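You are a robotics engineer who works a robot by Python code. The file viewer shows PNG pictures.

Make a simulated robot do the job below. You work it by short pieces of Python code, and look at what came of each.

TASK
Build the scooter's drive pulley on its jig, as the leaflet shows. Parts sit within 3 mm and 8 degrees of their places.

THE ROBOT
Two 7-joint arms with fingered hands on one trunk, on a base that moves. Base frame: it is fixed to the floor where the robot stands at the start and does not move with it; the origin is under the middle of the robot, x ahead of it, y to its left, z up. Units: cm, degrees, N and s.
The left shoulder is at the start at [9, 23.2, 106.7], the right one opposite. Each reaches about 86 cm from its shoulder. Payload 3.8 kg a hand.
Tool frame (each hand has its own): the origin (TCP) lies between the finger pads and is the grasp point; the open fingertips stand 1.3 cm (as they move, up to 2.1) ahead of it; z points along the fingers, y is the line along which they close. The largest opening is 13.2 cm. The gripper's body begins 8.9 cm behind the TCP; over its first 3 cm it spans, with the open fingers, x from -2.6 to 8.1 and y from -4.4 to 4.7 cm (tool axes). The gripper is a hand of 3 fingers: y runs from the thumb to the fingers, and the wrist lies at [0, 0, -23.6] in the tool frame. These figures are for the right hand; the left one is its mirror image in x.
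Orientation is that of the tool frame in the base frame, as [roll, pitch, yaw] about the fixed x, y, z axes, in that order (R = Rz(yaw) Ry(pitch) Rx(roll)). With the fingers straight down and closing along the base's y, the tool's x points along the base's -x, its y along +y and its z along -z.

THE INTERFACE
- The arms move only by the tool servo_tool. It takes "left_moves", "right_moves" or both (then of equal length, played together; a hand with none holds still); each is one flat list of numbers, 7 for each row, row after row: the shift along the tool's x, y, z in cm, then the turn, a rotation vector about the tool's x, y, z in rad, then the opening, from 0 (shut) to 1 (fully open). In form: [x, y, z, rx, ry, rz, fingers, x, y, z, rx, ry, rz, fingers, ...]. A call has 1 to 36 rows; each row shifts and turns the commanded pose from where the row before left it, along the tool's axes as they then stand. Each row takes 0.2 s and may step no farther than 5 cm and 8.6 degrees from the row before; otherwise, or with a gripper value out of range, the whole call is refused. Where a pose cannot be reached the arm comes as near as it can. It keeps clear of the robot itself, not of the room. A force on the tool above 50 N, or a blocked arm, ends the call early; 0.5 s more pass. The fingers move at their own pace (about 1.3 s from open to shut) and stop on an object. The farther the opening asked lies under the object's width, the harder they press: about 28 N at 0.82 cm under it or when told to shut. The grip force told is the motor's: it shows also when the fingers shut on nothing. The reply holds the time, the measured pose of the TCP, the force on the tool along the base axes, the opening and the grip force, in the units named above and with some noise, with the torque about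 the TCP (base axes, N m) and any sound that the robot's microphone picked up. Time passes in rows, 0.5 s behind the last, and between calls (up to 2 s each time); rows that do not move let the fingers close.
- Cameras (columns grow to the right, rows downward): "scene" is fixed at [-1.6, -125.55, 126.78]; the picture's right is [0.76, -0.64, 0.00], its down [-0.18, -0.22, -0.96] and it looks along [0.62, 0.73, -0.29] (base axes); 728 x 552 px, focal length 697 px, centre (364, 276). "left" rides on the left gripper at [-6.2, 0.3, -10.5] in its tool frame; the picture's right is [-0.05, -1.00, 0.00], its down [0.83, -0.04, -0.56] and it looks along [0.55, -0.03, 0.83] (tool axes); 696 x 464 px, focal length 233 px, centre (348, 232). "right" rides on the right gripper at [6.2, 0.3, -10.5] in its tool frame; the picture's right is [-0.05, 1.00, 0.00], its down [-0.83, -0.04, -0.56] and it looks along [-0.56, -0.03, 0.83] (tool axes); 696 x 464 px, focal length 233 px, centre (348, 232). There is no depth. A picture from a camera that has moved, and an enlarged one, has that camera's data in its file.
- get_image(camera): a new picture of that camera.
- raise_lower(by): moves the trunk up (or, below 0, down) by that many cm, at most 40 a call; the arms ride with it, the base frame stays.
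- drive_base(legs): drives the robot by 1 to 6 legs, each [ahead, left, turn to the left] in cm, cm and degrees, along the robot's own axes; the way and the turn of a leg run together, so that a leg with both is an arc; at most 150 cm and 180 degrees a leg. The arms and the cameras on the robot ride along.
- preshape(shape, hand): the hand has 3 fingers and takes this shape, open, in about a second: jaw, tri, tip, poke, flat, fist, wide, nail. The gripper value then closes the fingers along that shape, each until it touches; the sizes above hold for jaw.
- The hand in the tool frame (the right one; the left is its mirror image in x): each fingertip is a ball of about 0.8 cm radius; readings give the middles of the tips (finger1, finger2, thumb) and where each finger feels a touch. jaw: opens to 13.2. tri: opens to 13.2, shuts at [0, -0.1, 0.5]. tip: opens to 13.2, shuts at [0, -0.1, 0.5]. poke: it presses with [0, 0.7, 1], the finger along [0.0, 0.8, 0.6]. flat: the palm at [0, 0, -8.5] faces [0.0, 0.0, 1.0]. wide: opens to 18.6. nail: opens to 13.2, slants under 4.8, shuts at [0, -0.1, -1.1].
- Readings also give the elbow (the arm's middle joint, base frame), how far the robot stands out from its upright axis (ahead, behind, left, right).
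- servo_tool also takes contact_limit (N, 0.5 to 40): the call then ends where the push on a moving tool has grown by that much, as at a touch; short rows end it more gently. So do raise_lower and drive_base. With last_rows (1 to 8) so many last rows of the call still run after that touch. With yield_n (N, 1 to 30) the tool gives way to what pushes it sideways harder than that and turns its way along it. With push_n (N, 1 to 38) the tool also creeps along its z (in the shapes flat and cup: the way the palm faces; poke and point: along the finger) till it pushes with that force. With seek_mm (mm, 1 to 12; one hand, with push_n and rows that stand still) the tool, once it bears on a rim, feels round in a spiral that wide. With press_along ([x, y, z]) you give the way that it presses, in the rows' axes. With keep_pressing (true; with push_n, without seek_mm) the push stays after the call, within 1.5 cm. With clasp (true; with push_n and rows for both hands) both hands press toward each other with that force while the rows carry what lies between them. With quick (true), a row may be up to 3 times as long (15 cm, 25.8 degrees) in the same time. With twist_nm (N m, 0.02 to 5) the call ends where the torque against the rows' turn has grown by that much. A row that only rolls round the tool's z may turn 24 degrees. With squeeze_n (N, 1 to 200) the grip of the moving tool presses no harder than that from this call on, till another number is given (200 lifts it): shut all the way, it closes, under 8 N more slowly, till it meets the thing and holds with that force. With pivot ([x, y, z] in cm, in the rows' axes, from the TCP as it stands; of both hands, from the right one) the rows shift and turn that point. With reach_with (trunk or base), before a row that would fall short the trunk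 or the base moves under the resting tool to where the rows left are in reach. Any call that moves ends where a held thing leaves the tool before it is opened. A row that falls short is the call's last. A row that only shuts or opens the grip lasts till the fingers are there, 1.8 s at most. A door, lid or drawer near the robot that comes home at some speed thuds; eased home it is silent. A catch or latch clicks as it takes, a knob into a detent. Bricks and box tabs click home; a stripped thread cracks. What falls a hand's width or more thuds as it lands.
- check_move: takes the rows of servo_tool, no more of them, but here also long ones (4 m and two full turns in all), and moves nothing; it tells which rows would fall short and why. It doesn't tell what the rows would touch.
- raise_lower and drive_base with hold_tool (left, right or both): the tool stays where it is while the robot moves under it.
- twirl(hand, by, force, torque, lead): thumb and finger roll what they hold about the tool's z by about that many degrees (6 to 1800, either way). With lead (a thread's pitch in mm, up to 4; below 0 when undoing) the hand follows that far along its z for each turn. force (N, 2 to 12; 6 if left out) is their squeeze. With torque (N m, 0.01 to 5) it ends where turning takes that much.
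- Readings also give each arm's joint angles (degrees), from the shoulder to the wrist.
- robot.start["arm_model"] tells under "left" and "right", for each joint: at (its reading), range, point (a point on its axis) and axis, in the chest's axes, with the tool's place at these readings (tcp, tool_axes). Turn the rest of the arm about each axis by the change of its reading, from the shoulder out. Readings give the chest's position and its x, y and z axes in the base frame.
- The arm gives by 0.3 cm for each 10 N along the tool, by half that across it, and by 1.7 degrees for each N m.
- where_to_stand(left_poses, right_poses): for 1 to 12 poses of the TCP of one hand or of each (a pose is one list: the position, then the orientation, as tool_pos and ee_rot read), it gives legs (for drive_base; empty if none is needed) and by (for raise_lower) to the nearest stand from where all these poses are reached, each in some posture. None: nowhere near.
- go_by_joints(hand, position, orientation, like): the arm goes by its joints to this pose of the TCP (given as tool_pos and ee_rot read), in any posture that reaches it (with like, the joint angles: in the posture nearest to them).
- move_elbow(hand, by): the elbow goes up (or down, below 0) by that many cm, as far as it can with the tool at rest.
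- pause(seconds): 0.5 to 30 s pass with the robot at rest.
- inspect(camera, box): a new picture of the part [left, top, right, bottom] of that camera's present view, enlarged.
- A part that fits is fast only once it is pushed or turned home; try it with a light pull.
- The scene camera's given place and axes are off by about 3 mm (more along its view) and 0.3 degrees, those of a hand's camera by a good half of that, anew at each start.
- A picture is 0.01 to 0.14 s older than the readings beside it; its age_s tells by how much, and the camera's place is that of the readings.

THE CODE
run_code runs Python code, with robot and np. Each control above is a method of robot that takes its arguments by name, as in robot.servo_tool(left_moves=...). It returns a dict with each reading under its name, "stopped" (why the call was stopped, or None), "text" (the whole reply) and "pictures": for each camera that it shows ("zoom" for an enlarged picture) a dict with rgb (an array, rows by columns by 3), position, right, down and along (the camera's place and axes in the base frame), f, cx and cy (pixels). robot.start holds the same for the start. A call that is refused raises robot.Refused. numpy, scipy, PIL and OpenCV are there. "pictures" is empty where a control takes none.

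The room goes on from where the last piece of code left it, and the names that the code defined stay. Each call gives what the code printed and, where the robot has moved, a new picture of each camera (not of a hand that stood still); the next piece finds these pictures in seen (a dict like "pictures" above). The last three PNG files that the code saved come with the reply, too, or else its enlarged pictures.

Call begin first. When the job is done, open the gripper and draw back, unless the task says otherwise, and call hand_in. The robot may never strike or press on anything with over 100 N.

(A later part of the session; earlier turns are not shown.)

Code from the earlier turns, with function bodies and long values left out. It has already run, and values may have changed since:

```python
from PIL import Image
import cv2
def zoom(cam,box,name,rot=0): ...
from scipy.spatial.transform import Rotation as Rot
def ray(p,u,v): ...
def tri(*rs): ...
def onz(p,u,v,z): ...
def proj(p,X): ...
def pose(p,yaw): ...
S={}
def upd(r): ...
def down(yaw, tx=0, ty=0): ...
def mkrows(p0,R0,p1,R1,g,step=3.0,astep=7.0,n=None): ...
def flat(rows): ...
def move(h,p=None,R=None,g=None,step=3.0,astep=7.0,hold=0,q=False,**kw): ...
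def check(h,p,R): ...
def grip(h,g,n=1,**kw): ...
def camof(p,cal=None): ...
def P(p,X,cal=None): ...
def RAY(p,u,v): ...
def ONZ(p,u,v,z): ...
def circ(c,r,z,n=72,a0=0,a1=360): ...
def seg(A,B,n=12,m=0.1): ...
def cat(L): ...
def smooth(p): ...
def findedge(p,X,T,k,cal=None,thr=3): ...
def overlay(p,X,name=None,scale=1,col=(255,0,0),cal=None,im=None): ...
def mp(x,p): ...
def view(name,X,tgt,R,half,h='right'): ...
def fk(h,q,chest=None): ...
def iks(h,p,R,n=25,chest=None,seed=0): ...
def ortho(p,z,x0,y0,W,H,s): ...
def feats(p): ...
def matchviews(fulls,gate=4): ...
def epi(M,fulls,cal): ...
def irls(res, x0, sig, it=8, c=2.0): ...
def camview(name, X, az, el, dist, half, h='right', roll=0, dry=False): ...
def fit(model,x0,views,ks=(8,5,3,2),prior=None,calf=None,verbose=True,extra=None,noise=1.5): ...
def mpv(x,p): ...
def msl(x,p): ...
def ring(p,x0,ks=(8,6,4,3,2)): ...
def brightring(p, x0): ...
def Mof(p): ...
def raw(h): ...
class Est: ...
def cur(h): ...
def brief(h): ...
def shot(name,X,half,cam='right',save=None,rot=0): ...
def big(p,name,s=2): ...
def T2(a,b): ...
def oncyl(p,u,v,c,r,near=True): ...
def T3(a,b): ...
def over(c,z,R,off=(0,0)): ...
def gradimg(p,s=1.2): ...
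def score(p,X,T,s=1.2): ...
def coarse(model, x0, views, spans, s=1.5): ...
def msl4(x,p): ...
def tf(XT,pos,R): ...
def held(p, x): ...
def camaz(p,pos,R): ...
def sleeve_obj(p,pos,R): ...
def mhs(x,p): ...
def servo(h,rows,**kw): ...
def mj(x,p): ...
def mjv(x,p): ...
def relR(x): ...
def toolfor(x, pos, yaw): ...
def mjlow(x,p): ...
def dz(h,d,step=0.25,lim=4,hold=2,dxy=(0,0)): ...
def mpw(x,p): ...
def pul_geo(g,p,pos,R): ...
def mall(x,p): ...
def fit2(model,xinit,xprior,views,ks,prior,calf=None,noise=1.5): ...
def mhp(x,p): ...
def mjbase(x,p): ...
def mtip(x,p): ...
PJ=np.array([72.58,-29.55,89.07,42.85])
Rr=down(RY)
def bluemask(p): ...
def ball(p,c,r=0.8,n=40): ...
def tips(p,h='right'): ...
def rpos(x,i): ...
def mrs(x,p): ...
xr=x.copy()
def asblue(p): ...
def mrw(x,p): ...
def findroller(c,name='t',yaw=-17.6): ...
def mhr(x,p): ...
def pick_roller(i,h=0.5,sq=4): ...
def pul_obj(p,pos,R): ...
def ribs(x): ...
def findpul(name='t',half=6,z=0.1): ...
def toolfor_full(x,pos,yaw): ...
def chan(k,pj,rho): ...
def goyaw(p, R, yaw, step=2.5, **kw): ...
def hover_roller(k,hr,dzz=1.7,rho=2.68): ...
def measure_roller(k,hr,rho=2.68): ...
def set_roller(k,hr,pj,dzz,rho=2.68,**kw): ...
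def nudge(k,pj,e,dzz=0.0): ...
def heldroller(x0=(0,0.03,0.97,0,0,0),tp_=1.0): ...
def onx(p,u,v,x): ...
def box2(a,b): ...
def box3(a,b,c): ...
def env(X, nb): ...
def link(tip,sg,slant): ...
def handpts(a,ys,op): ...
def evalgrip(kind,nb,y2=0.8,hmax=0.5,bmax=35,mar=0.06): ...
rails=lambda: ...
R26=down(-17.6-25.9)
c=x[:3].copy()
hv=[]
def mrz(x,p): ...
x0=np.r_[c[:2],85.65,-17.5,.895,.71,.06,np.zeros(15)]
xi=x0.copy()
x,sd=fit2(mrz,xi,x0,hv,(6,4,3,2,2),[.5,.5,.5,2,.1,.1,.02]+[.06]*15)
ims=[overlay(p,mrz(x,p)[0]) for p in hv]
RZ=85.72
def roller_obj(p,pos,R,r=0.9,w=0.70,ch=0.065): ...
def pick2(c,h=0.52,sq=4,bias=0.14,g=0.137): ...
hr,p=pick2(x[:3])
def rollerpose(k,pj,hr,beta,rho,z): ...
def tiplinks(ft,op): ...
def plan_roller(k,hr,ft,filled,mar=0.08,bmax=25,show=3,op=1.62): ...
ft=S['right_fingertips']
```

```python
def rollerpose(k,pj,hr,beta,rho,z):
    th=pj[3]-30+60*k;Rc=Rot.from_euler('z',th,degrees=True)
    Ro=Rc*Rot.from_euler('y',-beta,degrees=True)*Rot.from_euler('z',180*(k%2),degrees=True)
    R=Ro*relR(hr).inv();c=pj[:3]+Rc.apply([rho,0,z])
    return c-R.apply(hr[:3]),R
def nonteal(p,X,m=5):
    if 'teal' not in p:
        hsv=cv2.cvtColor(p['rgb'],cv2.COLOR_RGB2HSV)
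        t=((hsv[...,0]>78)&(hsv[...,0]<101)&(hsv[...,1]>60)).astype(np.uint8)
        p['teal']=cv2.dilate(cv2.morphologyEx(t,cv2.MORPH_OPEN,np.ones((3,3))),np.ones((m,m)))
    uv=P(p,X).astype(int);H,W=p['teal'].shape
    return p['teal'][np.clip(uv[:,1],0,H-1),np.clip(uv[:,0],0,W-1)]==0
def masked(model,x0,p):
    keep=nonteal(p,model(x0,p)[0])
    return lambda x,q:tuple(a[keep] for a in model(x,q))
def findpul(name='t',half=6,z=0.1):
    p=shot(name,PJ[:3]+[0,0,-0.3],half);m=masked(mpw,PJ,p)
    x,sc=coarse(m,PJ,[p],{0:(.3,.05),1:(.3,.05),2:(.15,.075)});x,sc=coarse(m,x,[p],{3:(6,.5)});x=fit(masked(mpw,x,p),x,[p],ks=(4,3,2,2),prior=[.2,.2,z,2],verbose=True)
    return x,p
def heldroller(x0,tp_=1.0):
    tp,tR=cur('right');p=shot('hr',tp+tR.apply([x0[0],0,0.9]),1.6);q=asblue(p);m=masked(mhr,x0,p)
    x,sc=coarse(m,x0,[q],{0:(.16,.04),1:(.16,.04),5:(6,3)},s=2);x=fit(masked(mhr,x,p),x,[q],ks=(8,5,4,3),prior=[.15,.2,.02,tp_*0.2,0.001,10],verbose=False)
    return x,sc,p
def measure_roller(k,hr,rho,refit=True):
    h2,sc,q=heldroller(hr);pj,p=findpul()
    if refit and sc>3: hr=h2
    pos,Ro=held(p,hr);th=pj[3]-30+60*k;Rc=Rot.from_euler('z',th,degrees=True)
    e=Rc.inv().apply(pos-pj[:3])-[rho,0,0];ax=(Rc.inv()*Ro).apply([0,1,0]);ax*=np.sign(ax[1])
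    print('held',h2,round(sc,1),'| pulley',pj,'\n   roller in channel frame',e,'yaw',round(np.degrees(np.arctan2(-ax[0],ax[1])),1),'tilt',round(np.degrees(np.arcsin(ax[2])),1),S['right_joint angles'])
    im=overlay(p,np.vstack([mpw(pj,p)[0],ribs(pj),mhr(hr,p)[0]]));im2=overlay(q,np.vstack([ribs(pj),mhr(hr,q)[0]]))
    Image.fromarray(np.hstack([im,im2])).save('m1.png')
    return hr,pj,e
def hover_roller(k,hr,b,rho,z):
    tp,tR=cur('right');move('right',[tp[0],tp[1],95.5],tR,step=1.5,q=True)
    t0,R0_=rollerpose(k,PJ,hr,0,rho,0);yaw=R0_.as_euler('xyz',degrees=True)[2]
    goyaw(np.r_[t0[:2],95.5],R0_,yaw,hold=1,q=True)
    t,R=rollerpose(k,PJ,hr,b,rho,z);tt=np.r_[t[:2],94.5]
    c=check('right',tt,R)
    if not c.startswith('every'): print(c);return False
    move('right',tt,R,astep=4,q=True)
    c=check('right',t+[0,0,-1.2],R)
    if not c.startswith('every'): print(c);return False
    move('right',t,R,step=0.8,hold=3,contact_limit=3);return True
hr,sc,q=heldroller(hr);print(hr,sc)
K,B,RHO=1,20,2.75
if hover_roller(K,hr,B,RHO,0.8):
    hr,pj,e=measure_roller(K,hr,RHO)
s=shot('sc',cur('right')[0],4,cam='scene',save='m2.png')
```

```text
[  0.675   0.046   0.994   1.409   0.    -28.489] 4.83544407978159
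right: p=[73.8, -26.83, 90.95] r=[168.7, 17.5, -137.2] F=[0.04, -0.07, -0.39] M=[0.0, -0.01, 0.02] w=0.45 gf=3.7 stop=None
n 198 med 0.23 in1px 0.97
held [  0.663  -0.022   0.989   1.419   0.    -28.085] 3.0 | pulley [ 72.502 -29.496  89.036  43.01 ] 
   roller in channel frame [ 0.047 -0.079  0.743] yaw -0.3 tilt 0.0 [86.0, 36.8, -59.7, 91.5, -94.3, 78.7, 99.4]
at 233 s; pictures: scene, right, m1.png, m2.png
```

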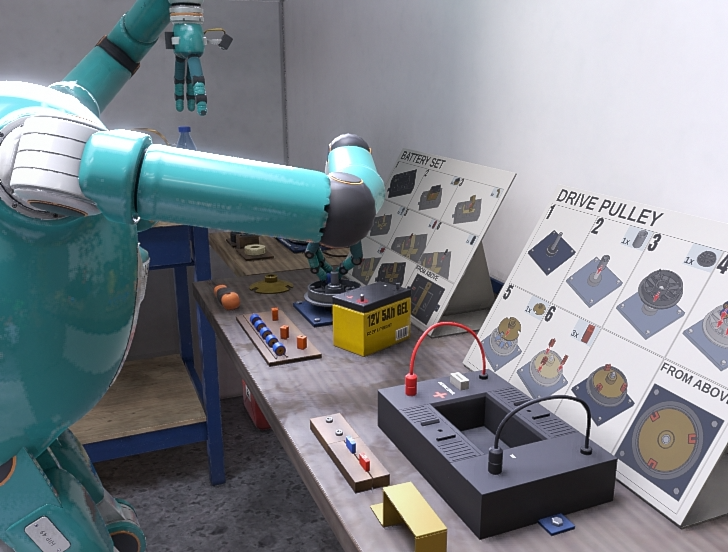

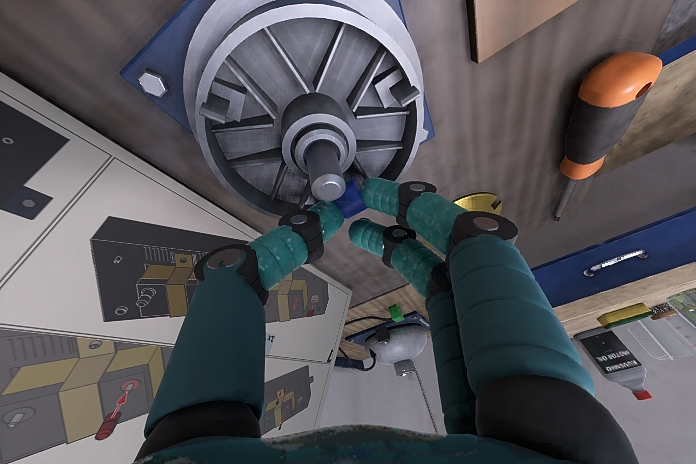

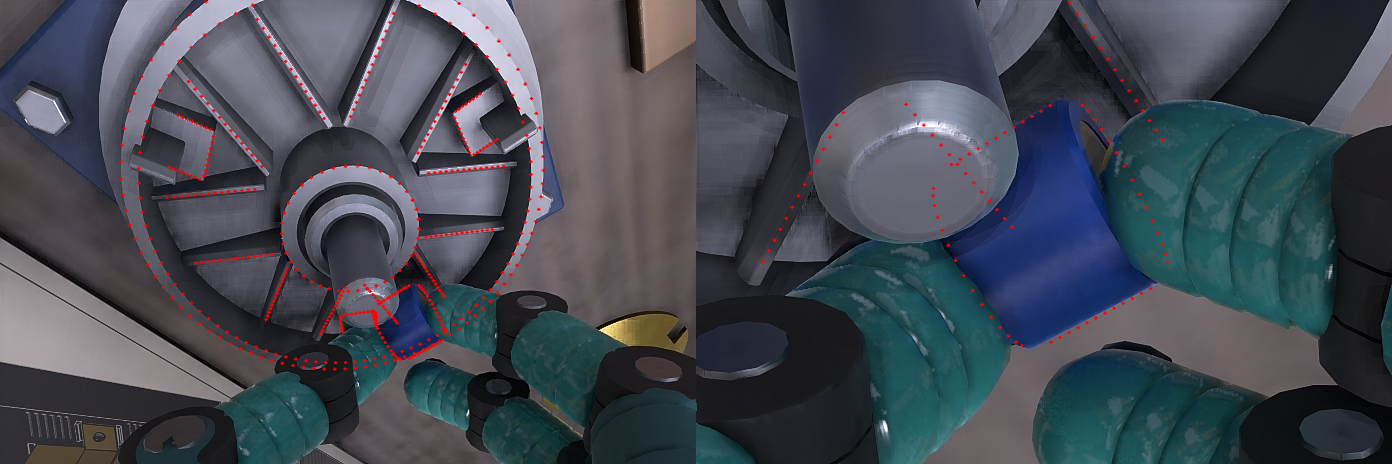

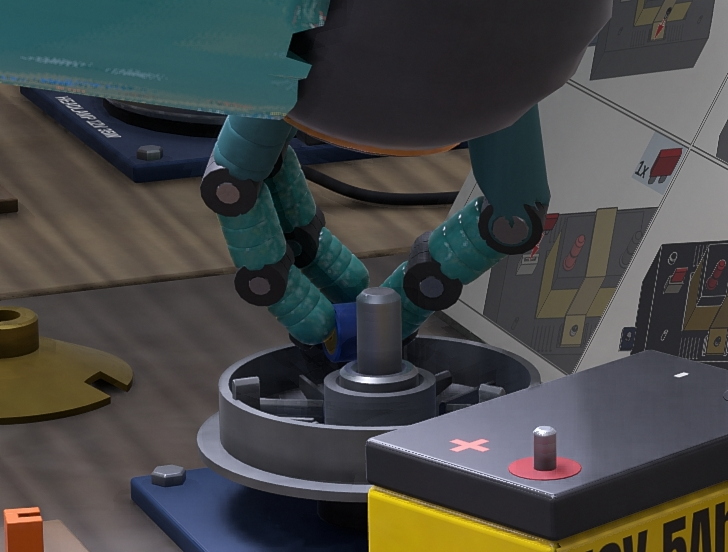

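```python
hr[1]=0.02
def stepdown(k,hr,rho,zs,fmax=0.7):
    e=None
    for z in zs:
        pj,p=findpul();pos,Ro=held(p,hr);Rc=Rot.from_euler('z',pj[3]-30+60*k,degrees=True)
        e=Rc.inv().apply(pos-pj[:3])-[rho,0,0]
        d=np.array([-e[0]*0.6,-e[1]*0.8,z-e[2]]);tp,tR=cur('right')
        r=move('right',tp+Rc.apply(d),tR,step=0.15,hold=4,q=True);F=np.array(r['right_mean force'])
        print('  was',e,'-> z',z,'F',F,[t is not None for t in r.get('right_touch',[])])
        if np.linalg.norm(F)>fmax+0.25 : print('  touch',r.get('right_touch'));break
    return e
stepdown(K,hr,RHO,[0.4,0.15,0.0,-0.15,-0.27])
h2,pj,e=measure_roller(K,hr,RHO,refit=False)
s=shot('sc',cur('right')[0],4,cam='scene',save='m2.png')
```

```text
n 197 med 0.23 in1px 0.97
  was [ 0.036 -0.101  0.739] -> z 0.4 F [-0.08  0.12 -0.2 ] [True, False, True]
n 199 med 0.24 in1px 0.98
  was [-0.005 -0.081  0.495] -> z 0.15 F [-0.34 -0.09 -0.25] [True, False, True]
n 192 med 0.23 in1px 0.97
  was [-0.053  0.055  0.073] -> z 0.0 F [ 0.   -0.34 -0.2 ] [True, False, True]
n 192 med 0.24 in1px 0.94
  was [ 0.    -0.079 -0.032] -> z -0.15 F [ 0.16  0.09 -0.03] [True, False, True]
n 193 med 0.24 in1px 0.96
  was [-0.058  0.055 -0.138] -> z -0.27 F [ 0.11 -0.12 -0.1 ] [True, False, True]
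n 192 med 0.24 in1px 0.96
held [  0.756   0.183   0.994   1.408   0.    -28.162] 1.9 | pulley [ 72.477 -29.527  89.062  42.995] 
   roller in channel frame [ 0.081 -0.012 -0.249] yaw -0.3 tilt 0.1 [85.2, 36.6, -60.3, 91.4, -95.1, 77.9, 99.3]
at 240 s; pictures: scene, right, m1.png, m2.png
```

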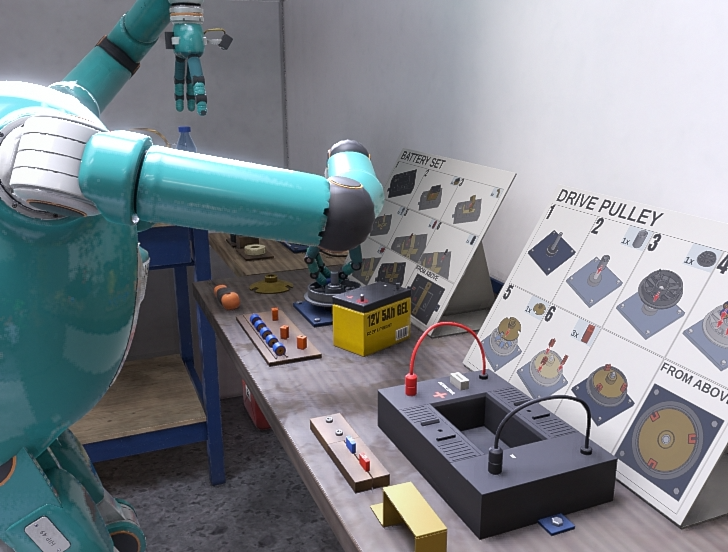

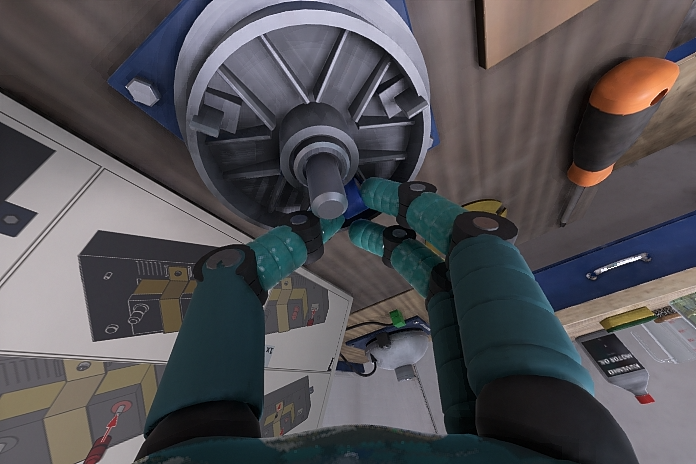

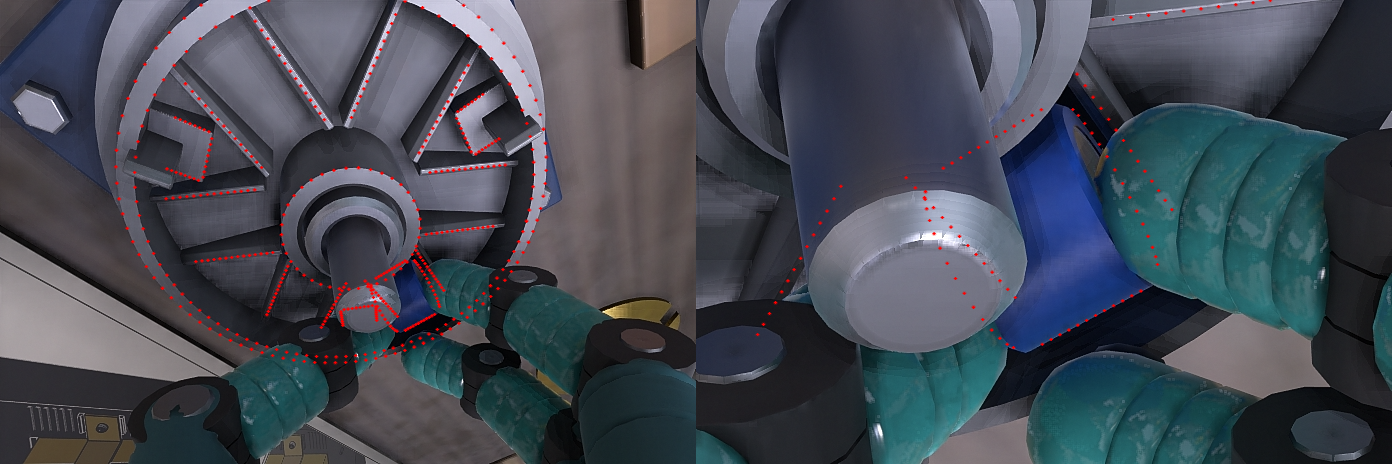

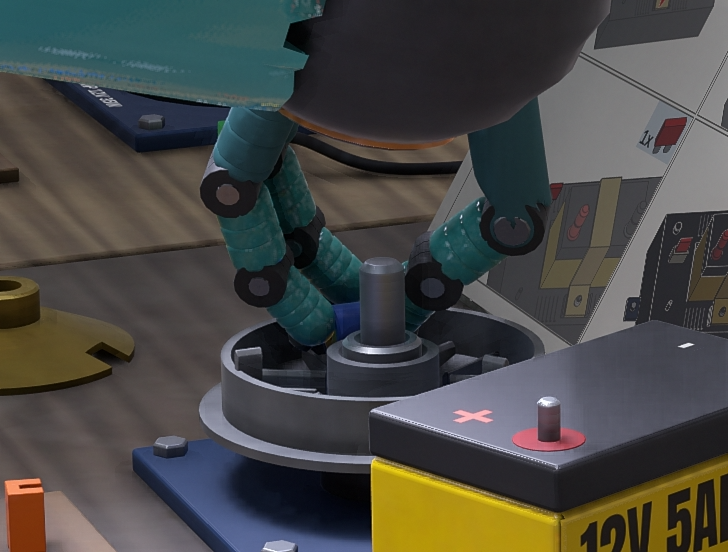

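```python
def seat(k,pj,rho=2.62,z=-0.92):
    th=pj[3]-30+60*k;Rc=Rot.from_euler('z',th,degrees=True);return pj[:3]+Rc.apply([rho,0,z]),Rc
def release_roller(g=0.118):
    r=grip('right',g,4);print('open',r['right_fingertips'],r['right_mean force'],r.get('right_touch'))
    tp,tR=cur('right');move('right',tp+[0,0,1.2],tR,step=0.3,q=True);move('right',tp+[0,0,5.5],tR,step=1.2,q=True)
def look_pulley(yaw,filled,name='m1.png'):
    R=down(yaw);move('right',over(PJ,96.5,R,(3.5,0)),R,g=0.6,hold=3,q=True)
    pj,p=findpul(half=5.5);print('pulley',pj);X=[mpw(pj,p)[0][::3]];q=asblue(p)
    for k in filled:
        def m(x,p):
            c,Rc=seat(k,pj,x[0],x[2]);return roller_obj(p,c+Rc.apply([0,x[1],0]),Rc*Rot.from_euler('z',x[3],degrees=True))
        x,sc=coarse(m,[2.62,0,-0.92,0],[q],{0:(.3,.05),1:(.2,.05)},s=1.5);x=fit(m,x,[q],ks=(4,3,2),prior=[.2,.2,.15,4],verbose=False)
        print('roller',k,'rho,side,z,yaw',x,round(sc,1));X.append(m(x,p)[0])
    overlay(p,np.vstack(X),name,scale=2);return pj
release_roller()
pj=look_pulley(285,[1])
```

```text
open [[1.23, 1.6, 0.66], [-1.14, 1.61, 0.54], [-0.01, -1.66, 0.45]] [-0.06, 0.4, -0.03] None
n 257 med 0.24 in1px 0.98
pulley [ 72.474 -29.476  89.043  43.033]
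roller 1 rho,side,z,yaw [ 2.551  0.    -0.841 -0.249] 3.8
at 246 s; pictures: scene, right, m1.png
```

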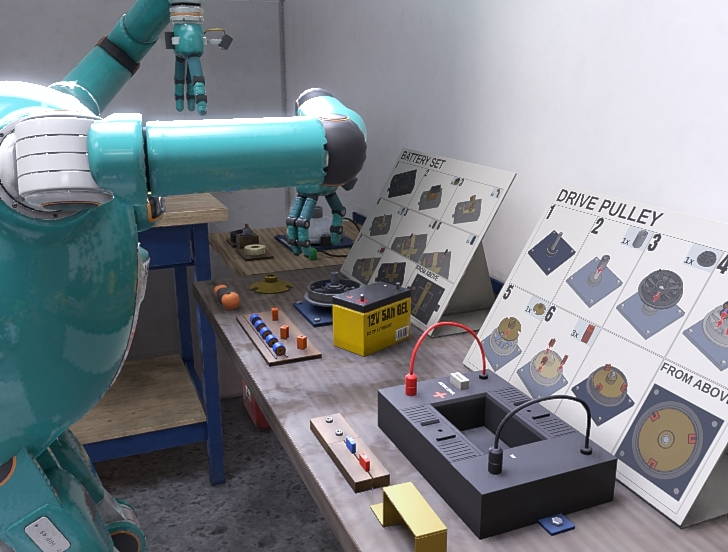

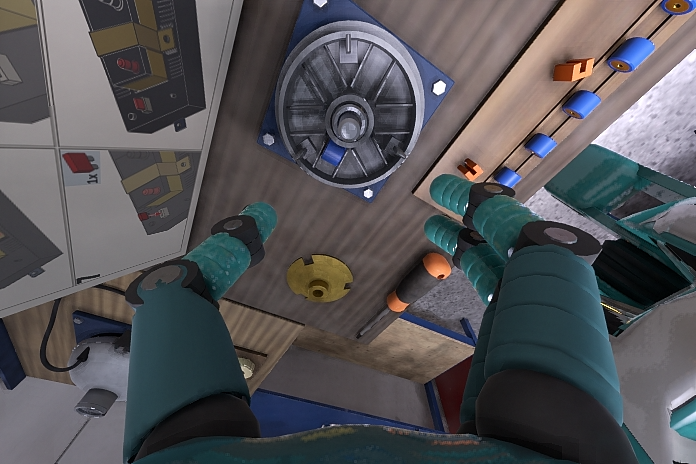

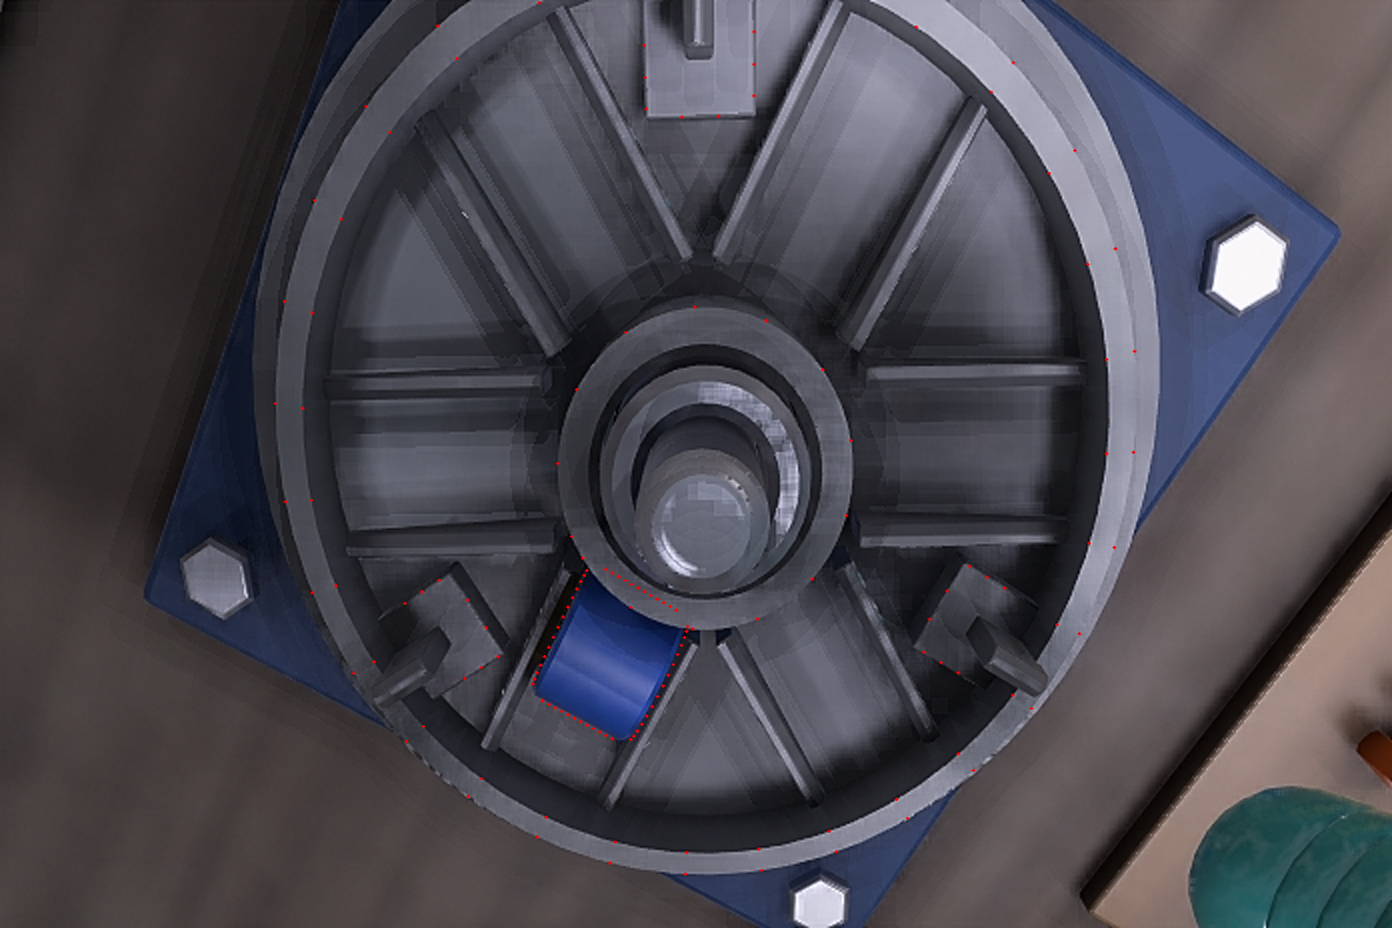

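```python
PJ=np.array([72.5,-29.5,89.06,43.0]);filled=[1]
def toboard(c,R):
    tp,tR=cur('right');goyaw(over(c,95,R,(0.6,0)),R,R.as_euler('xyz',degrees=True)[2],g=0.137,q=True)
c=rpos(xr,1)
toboard(c,R26);hr,p=pick2(c)
if hr is not None:
    im0=overlay(p,mhr(hr,p)[0],'m0.png')
    K,B,RHO=3,20,2.75
    print(plan_roller(K,hr,S['right_fingertips'],filled))
else: overlay(p,np.zeros((1,3)),'m0.png')
```

```text
seen [ 56.888 -27.463  85.724 -18.911] 4.28
in tool [0.601 0.031 1.993] aim [0.661 0.046] -17.9 4.58 [0.19, 0.29, -0.1]
in tool [ 0.772 -0.01   1.029] aim [0.661 0.046] -18.0 4.68 [-0.08, 0.2, 0.65]
right: p=[56.47, -27.16, 86.76] r=[180.0, -0.0, -43.5] F=[-0.01, 0.15, 0.11] M=[0.04, -0.02, -0.01] w=0.49 gf=4.0 stop=None [[1.18, 1.27, 0.56], [-1.17, 0.5, 0.33], [-0.02, -1.2, 0.41]] [[0.92, 0.68, 0.51], None, [0.3, -0.58, 0.56]]
right: p=[56.46, -27.16, 89.18] r=[180.0, -0.0, -43.5] F=[0.04, 0.1, 0.16] M=[-0.02, 0.0, -0.06] w=0.49 gf=3.9 stop=None
[[1.18, 1.27, 0.56], [-1.17, 0.5, 0.33], [-0.02, -1.2, 0.41]] [[0.89, 0.73, 0.5], None, [0.3, -0.55, 0.52]]
held [  0.658   0.061   1.045   1.553  -0.    -28.461] 4.57
3 [] [(-0.32, 20.0, 2.7, 59), (-0.32, 20.0, 2.8, 59), (-0.3, 22.5, 2.7, 39)]
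(-0.32, 20.0, 2.7, 59)
at 257 s; pictures: scene, right, m0.png
```

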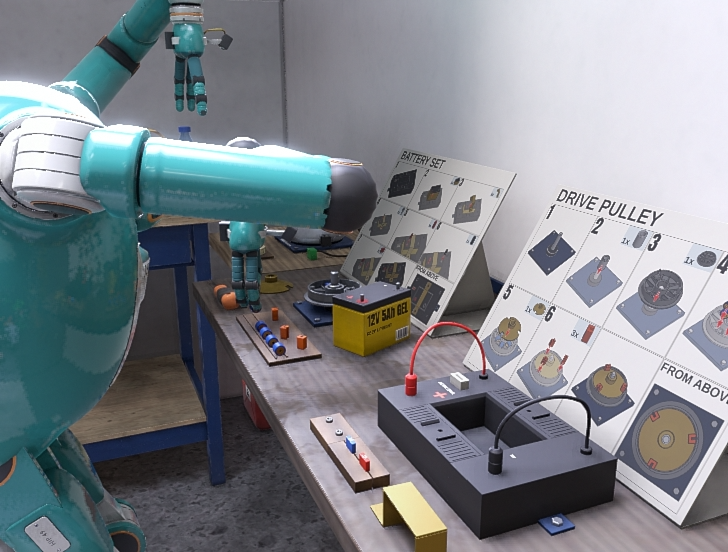

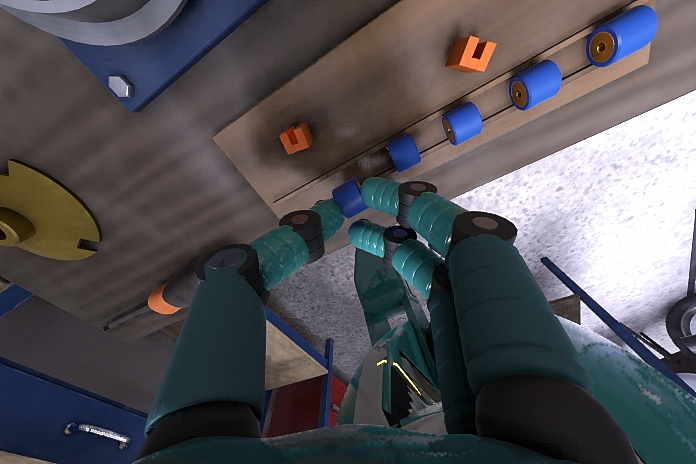

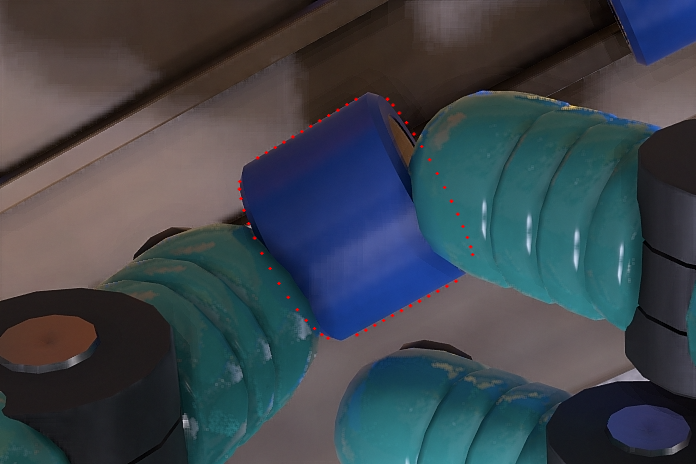

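```python
def hover_roller(k,hr,b,rho,z):
    tp,tR=cur('right');move('right',[tp[0],tp[1],95.5],tR,step=1.5,q=True)
    t0,R0_=rollerpose(k,PJ,hr,0,rho,0);yaw=R0_.as_euler('xyz',degrees=True)[2]
    goyaw(np.r_[t0[:2],95.5],R0_,yaw,hold=1,q=True)
    t,R=rollerpose(k,PJ,hr,b,rho,z);tt=np.r_[t[:2],94.5]
    c=check('right',tt,R)
    if not c.startswith('every'): print(c);return None
    move('right',tt,R,astep=4,hold=2,q=True)
    c=check('right',t+[0,0,-1.2],R)
    if not c.startswith('every'): print(c);return None
    h2,sc,q=heldroller(hr);print('held',h2,round(sc,1))
    if sc<3.3 or np.abs(h2[:3]-hr[:3]).max()>0.2: overlay(q,mhr(h2,q)[0],'m1.png');return None
    t,R=rollerpose(k,PJ,h2,b,rho,z)
    r=move('right',t,R,step=0.8,hold=3,contact_limit=3);return None if r['stopped'] else h2
h2=hover_roller(K,hr,B,RHO,0.8)
if h2 is not None:
    hr=h2;stepdown(K,hr,RHO,[0.4,0.1,-0.1,-0.27])
    h2,pj,e=measure_roller(K,hr,RHO,refit=False)
s=shot('sc',cur('right')[0],4,cam='scene',save='m2.png')
```

```text
held [  0.663   0.058   1.064   1.583  -0.    -27.654] 4.0
right: p=[69.6, -29.8, 91.06] r=[168.8, 17.6, -16.2] F=[-0.12, -0.04, -0.39] M=[0.01, 0.02, 0.0] w=0.49 gf=3.7 stop=None
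n 209 med 0.24 in1px 0.9
  was [0.119 0.031 0.895] -> z 0.4 F [ 0.15  0.3  -0.16] [True, False, True]
n 198 med 0.25 in1px 0.93
  was [-0.104 -0.085  0.322] -> z 0.1 F [ 0.05  0.04 -0.31] [True, False, True]
n 199 med 0.25 in1px 0.94
  was [0.055 0.045 0.114] -> z -0.1 F [ 0.12 -0.21 -0.29] [True, False, True]
n 194 med 0.25 in1px 0.91
  was [-0.025 -0.032 -0.093] -> z -0.27 F [-0.15  0.03 -0.08] [True, False, True]
n 200 med 0.24 in1px 0.9
held [  0.754   0.202   1.062   1.564  -0.    -27.949] 2.0 | pulley [ 72.492 -29.531  89.117  43.029] 
   roller in channel frame [-0.022 -0.014 -0.356] yaw -0.2 tilt 0.2 [103.2, 24.0, -81.2, 68.4, -76.4, 99.9, -24.8]
at 269 s; pictures: scene, right, m1.png, m2.png
```

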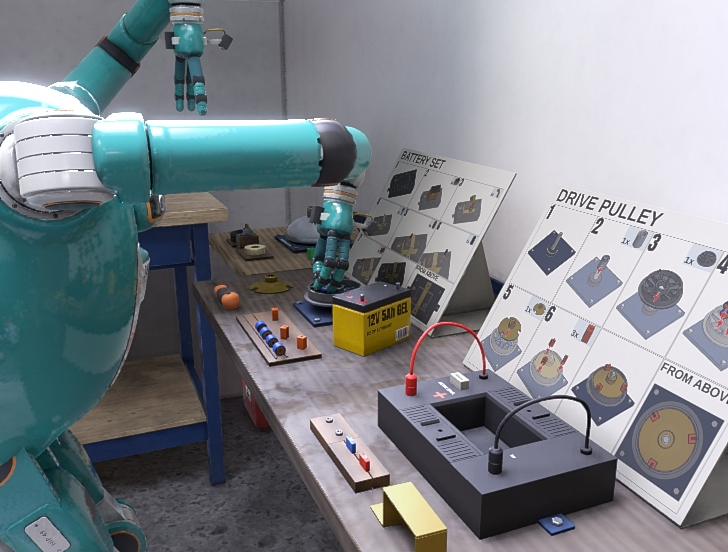

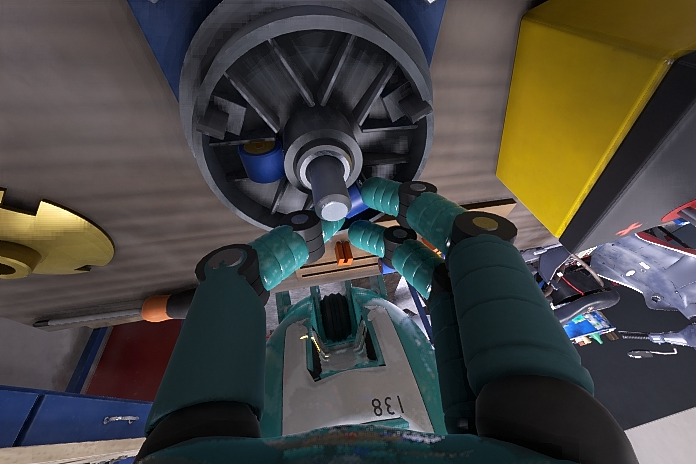

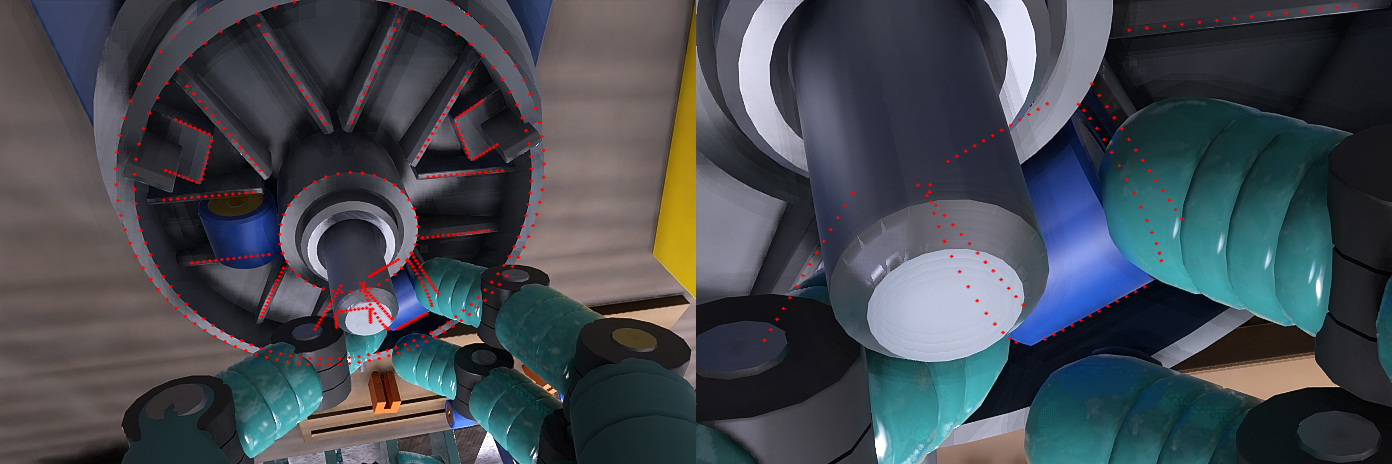

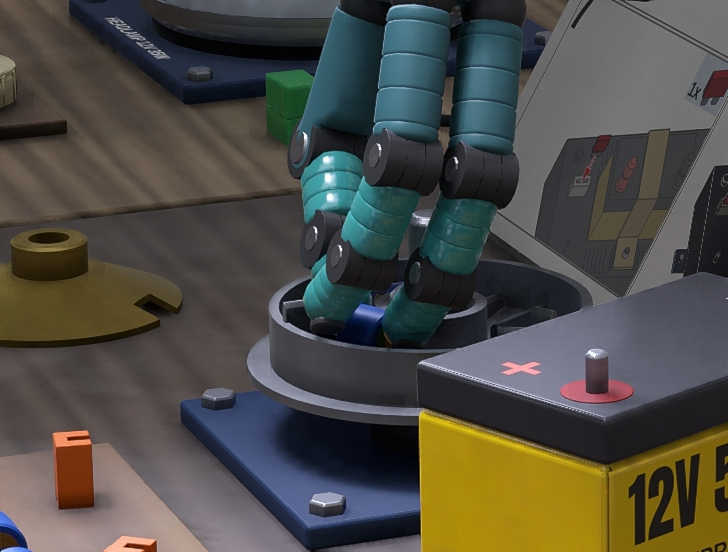

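```python
release_roller();filled=[1,3]
pj=look_pulley(315,filled)
c=rpos(xr,2)
toboard(c,R26);hr,p=pick2(c)
overlay(p,mhr(hr,p)[0] if hr is not None else np.zeros((1,3)),'m0.png');
```

```text
open [[1.2, 1.66, 0.64], [-1.28, 1.29, 0.44], [-0.03, -1.67, 0.43]] [0.03, -0.05, 0.32] [None, None, [0.45, -1.9, 1.42]]
n 251 med 0.25 in1px 0.97
pulley [ 72.504 -29.517  89.182  42.826]
roller 1 rho,side,z,yaw [ 2.558 -0.011 -0.833  0.07 ] 4.1
roller 3 rho,side,z,yaw [ 2.558  0.023 -0.851  0.12 ] 3.7
seen [ 55.82  -31.014  85.73  -17.776] 4.5
in tool [0.601 0.07  1.983] aim [0.661 0.046] -17.8 4.4 [0.07, -0.2, -0.3]
in tool [ 0.687 -0.05   0.957] aim [0.661 0.046] -17.6 4.33 [0.06, -0.05, 0.4]
right: p=[55.36, -30.58, 86.68] r=[180.0, 0.0, -43.5] F=[0.07, -0.07, 0.01] M=[-0.01, 0.01, 0.0] w=0.51 gf=4.2 stop=None [[1.16, 1.29, 0.62], [-1.24, 0.49, 0.36], [-0.01, -1.21, 0.33]] [[0.89, 0.8, 0.54], None, [0.27, -0.44, 0.42]]
right: p=[55.37, -30.59, 89.07] r=[180.0, 0.0, -43.5] F=[-0.27, -0.12, -0.23] M=[-0.04, -0.01, 0.03] w=0.5 gf=4.1 stop=None
[[1.16, 1.29, 0.62], [-1.24, 0.49, 0.36], [-0.01, -1.21, 0.33]] [[0.94, 0.82, 0.52], None, [0.22, -0.47, 0.41]]
held [  0.545   0.128   1.005   1.516  -0.    -28.12 ] 4.06
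at 286 s; pictures: scene, right, m1.png, m0.png
```

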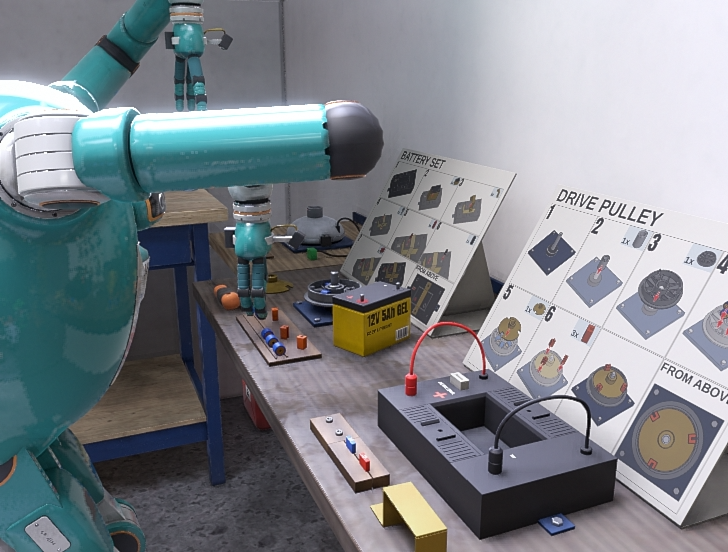

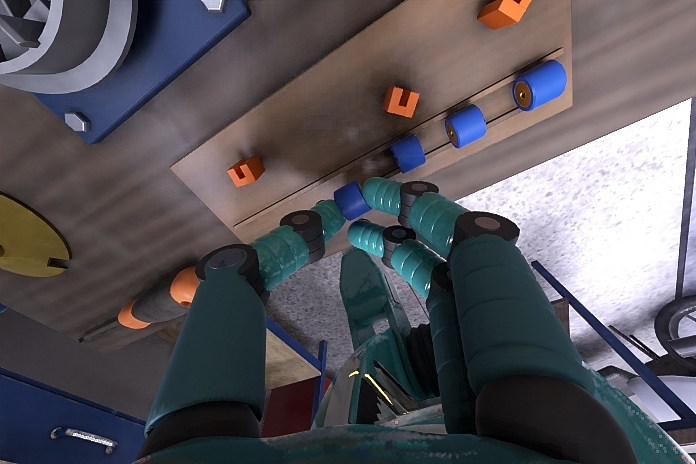

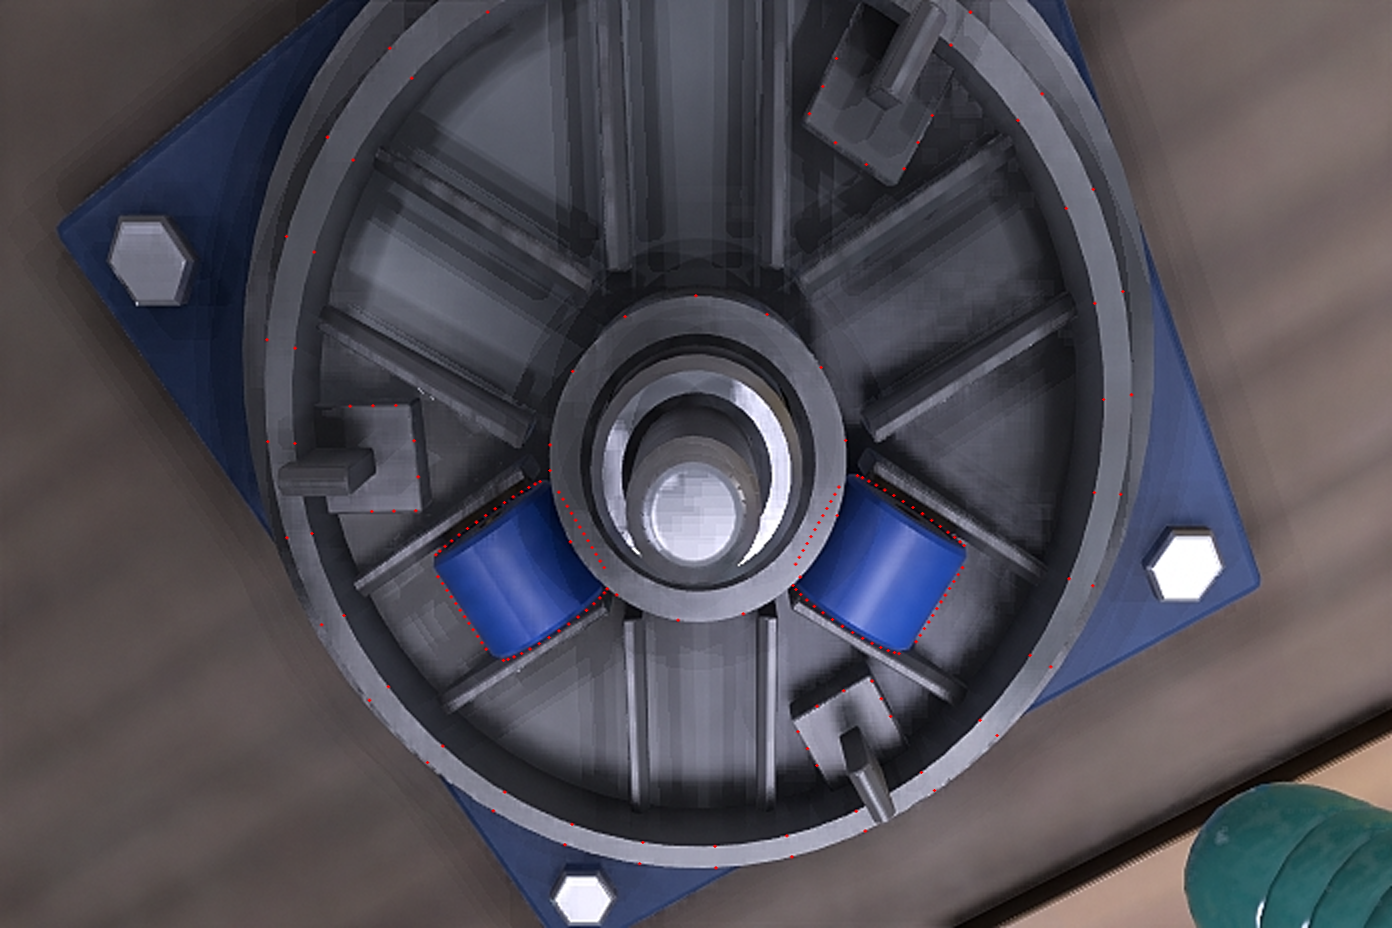

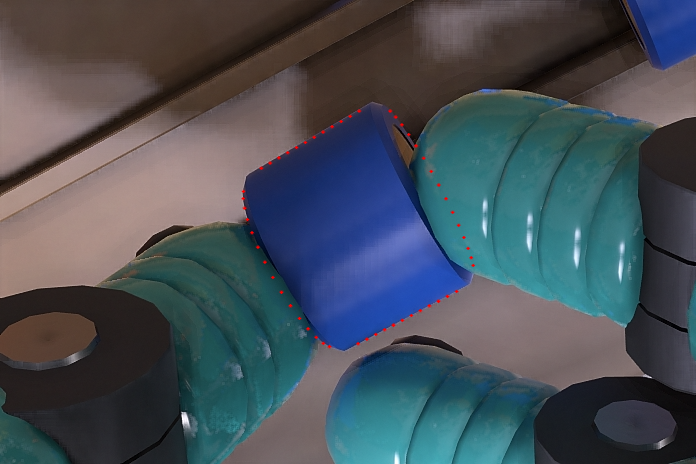

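```python
def link(tip,sg,slant):
    d=np.array([0,sg*np.sin(np.radians(slant)),-np.cos(np.radians(slant))]);n=np.array([0,sg*np.cos(np.radians(slant)),np.sin(np.radians(slant))])
    tip=np.array(tip,float);j=tip+2.1*d;d2=np.array([0,sg*.5,-.87])
    L=[(tip+d*s,.8) for s in(0,.5,1,1.5)]+[(j+[x,0,0],.85) for x in(-.35,.35)]+[(j+d2*s,.85) for s in(1,2)]
    L+=[(tip+n*.68-d*.6+[x,0,0],.1) for x in(-.42,.42)]
    return L
K=5;print(plan_roller(K,hr,S['right_fingertips'],filled))
B,RHO=20,2.8
h2=hover_roller(K,hr,B,RHO,0.8)
if h2 is not None:
    hr=h2;stepdown(K,hr,RHO,[0.4,0.1,-0.1,-0.22])
    h2,pj,e=measure_roller(K,hr,RHO,refit=False)
```

```text
5 [] [(-0.16, 22.5, 2.7, 39), (-0.14, 20.0, 2.7, 59), (-0.16, 22.5, 2.8, 39)]
(-0.16, 22.5, 2.7, 39)
held [  0.56    0.119   0.992   1.536  -0.    -27.548] 3.8
right: p=[74.16, -31.84, 90.96] r=[168.9, 17.6, 103.9] F=[0.23, 0.13, -0.32] M=[0.04, 0.02, -0.02] w=0.5 gf=3.8 stop=None
n 207 med 0.24 in1px 0.92
  was [-0.045 -0.119  0.798] -> z 0.4 F [ 0.28  0.08 -0.24] [True, False, True]
n 201 med 0.24 in1px 0.93
  was [ 0.002 -0.071  0.322] -> z 0.1 F [-0.34  0.1  -0.51] [True, False, True]
n 202 med 0.25 in1px 0.92
  was [0.018 0.033 0.223] -> z -0.1 F [ 0.08  0.12 -0.31] [True, False, True]
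n 189 med 0.24 in1px 0.97
  was [ 0.035 -0.068 -0.052] -> z -0.22 F [ 0.   -0.01 -0.29] [True, False, True]
n 183 med 0.24 in1px 0.93
held [  0.676   0.255   0.991   1.554  -0.    -27.224] 2.0 | pulley [ 72.604 -29.446  89.057  43.144] 
   roller in channel frame [-0.053 -0.013 -0.296] yaw -0.5 tilt -0.1 [105.2, 32.6, -86.2, 96.0, -106.4, 86.1, -123.0]
at 302 s; pictures: scene, right, m1.png
```

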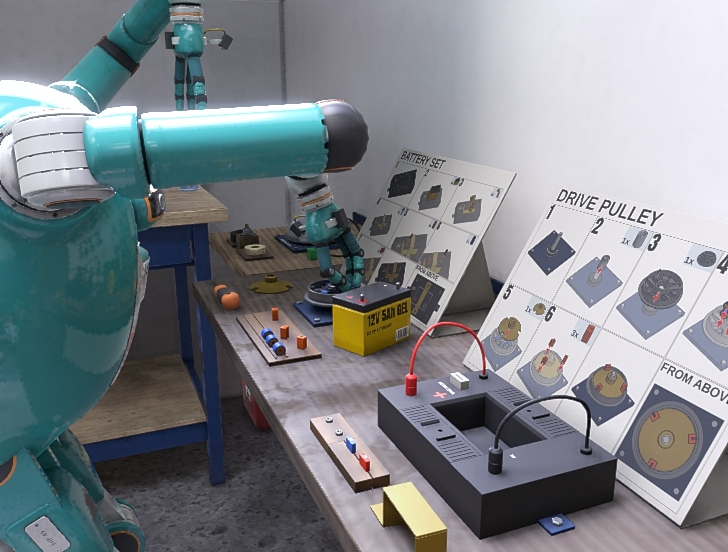

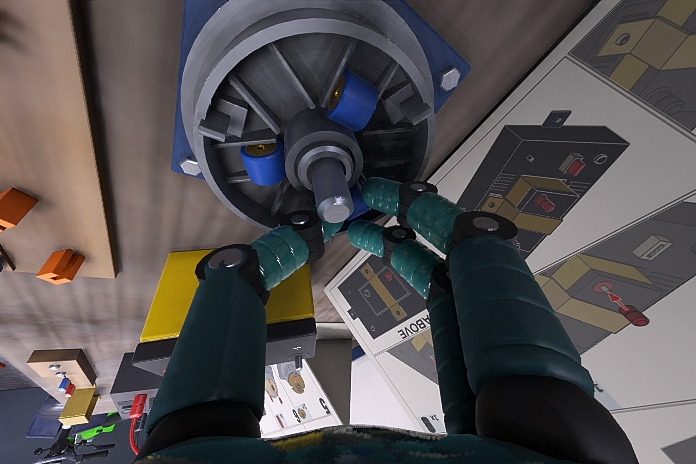

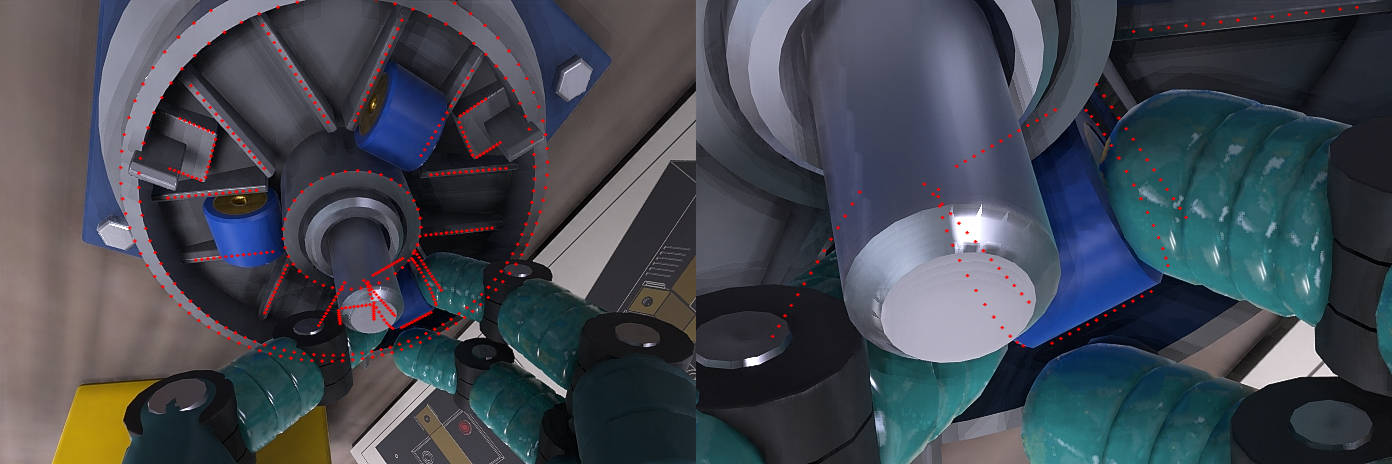

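```python
release_roller(0.112);filled=[1,3,5]
pj=look_pulley(375,filled)
def tiplinks(ft,op):
    f=[list(t) for t in ft]
    if op==0: L=link([0,f[2][1],f[2][2]],-1,36)+link([1.2,f[0][1],f[0][2]],1,46)+link([-1.2,f[1][1],f[1][2]],1,46)
    else: L=link([0,-op-.05,.42],-1,35)+link([1.2,op,.52],1,41)+link([-1.2,op,.52],1,41)
    return np.array([l[0] for l in L]),np.array([l[1] for l in L])
def env(X,nb):
    r=np.hypot(X[...,0],X[...,1]);z=X[...,2]
    d=np.minimum.reduce([box2(r-1.7,z),box2(r-1.2,z-.25),box2(r-.65,z-2.45),box2(abs(r-4.745)-.155,z),z+1.0])
    def rot(a):
        c,s=np.cos(np.radians(a)),np.sin(np.radians(a));return X[...,0]*c+X[...,1]*s,-X[...,0]*s+X[...,1]*c
    for a in(30,-90,150):
        u,v=rot(a);d=np.minimum(d,box3(abs(u-4.3)-.4,abs(v)-.14,z-.55))
    for a in nb:
        u,v=rot(a);d=np.minimum(d,box2(np.hypot(u-2.6,z+.92)-.85,abs(v)-.68)-.05)
    return d
ftm=[[1.2,.5,.36],[-1.2,1.28,.6],[0,-1.2,.4]]
vdir=np.array([np.cos(np.radians(28)),np.sin(np.radians(28))])
for h in(0.5,0.6):
  for dv in(-.3,-.15,0,.15,.3):
    hm=np.r_[np.array([-.6,.06])+dv*vdir,0.5+np.sqrt(h*h-dv*dv*.5),1.5,0,28]
    print(h,dv,plan_roller(0,hm,ftm,filled,mar=0.03,show=0,op=1.52))
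```

```text
open [[1.16, 1.56, 0.48], [-1.25, 1.39, 0.55], [-0.07, -1.72, 0.42]] [0.18, -0.09, 0.04] [None, None, [0.41, -1.93, 1.5]]
n 252 med 0.25 in1px 0.98
pulley [ 72.581 -29.489  89.08   43.082]
roller 1 rho,side,z,yaw [ 2.589 -0.007 -0.89   0.148] 4.2
roller 3 rho,side,z,yaw [ 2.534  0.016 -0.804 -0.414] 3.6
roller 5 rho,side,z,yaw [ 2.598  0.017 -1.022  0.54 ] 3.8
0.5 -0.3 (0.04, 25.0, 2.7, 30)
0.5 -0.15 (0.06, 12.5, 2.7, 30)
0.5 0 (0.06, 12.5, 2.9, 48)
0.5 0.15 (0.12, 12.5, 3.0, 48)
0.5 0.3 (0.28, 10.0, 3.0, 48)
0.6 -0.3 (-0.08, 20.0, 2.7, 30)
0.6 -0.15 (-0.08, 15.0, 2.8, 30)
0.6 0 (-0.02, 12.5, 2.9, 48)
0.6 0.15 (0.06, 12.5, 3.0, 30)
0.6 0.3 (0.08, 12.5, 3.2, 48)
at 310 s; pictures: scene, right, m1.png
```

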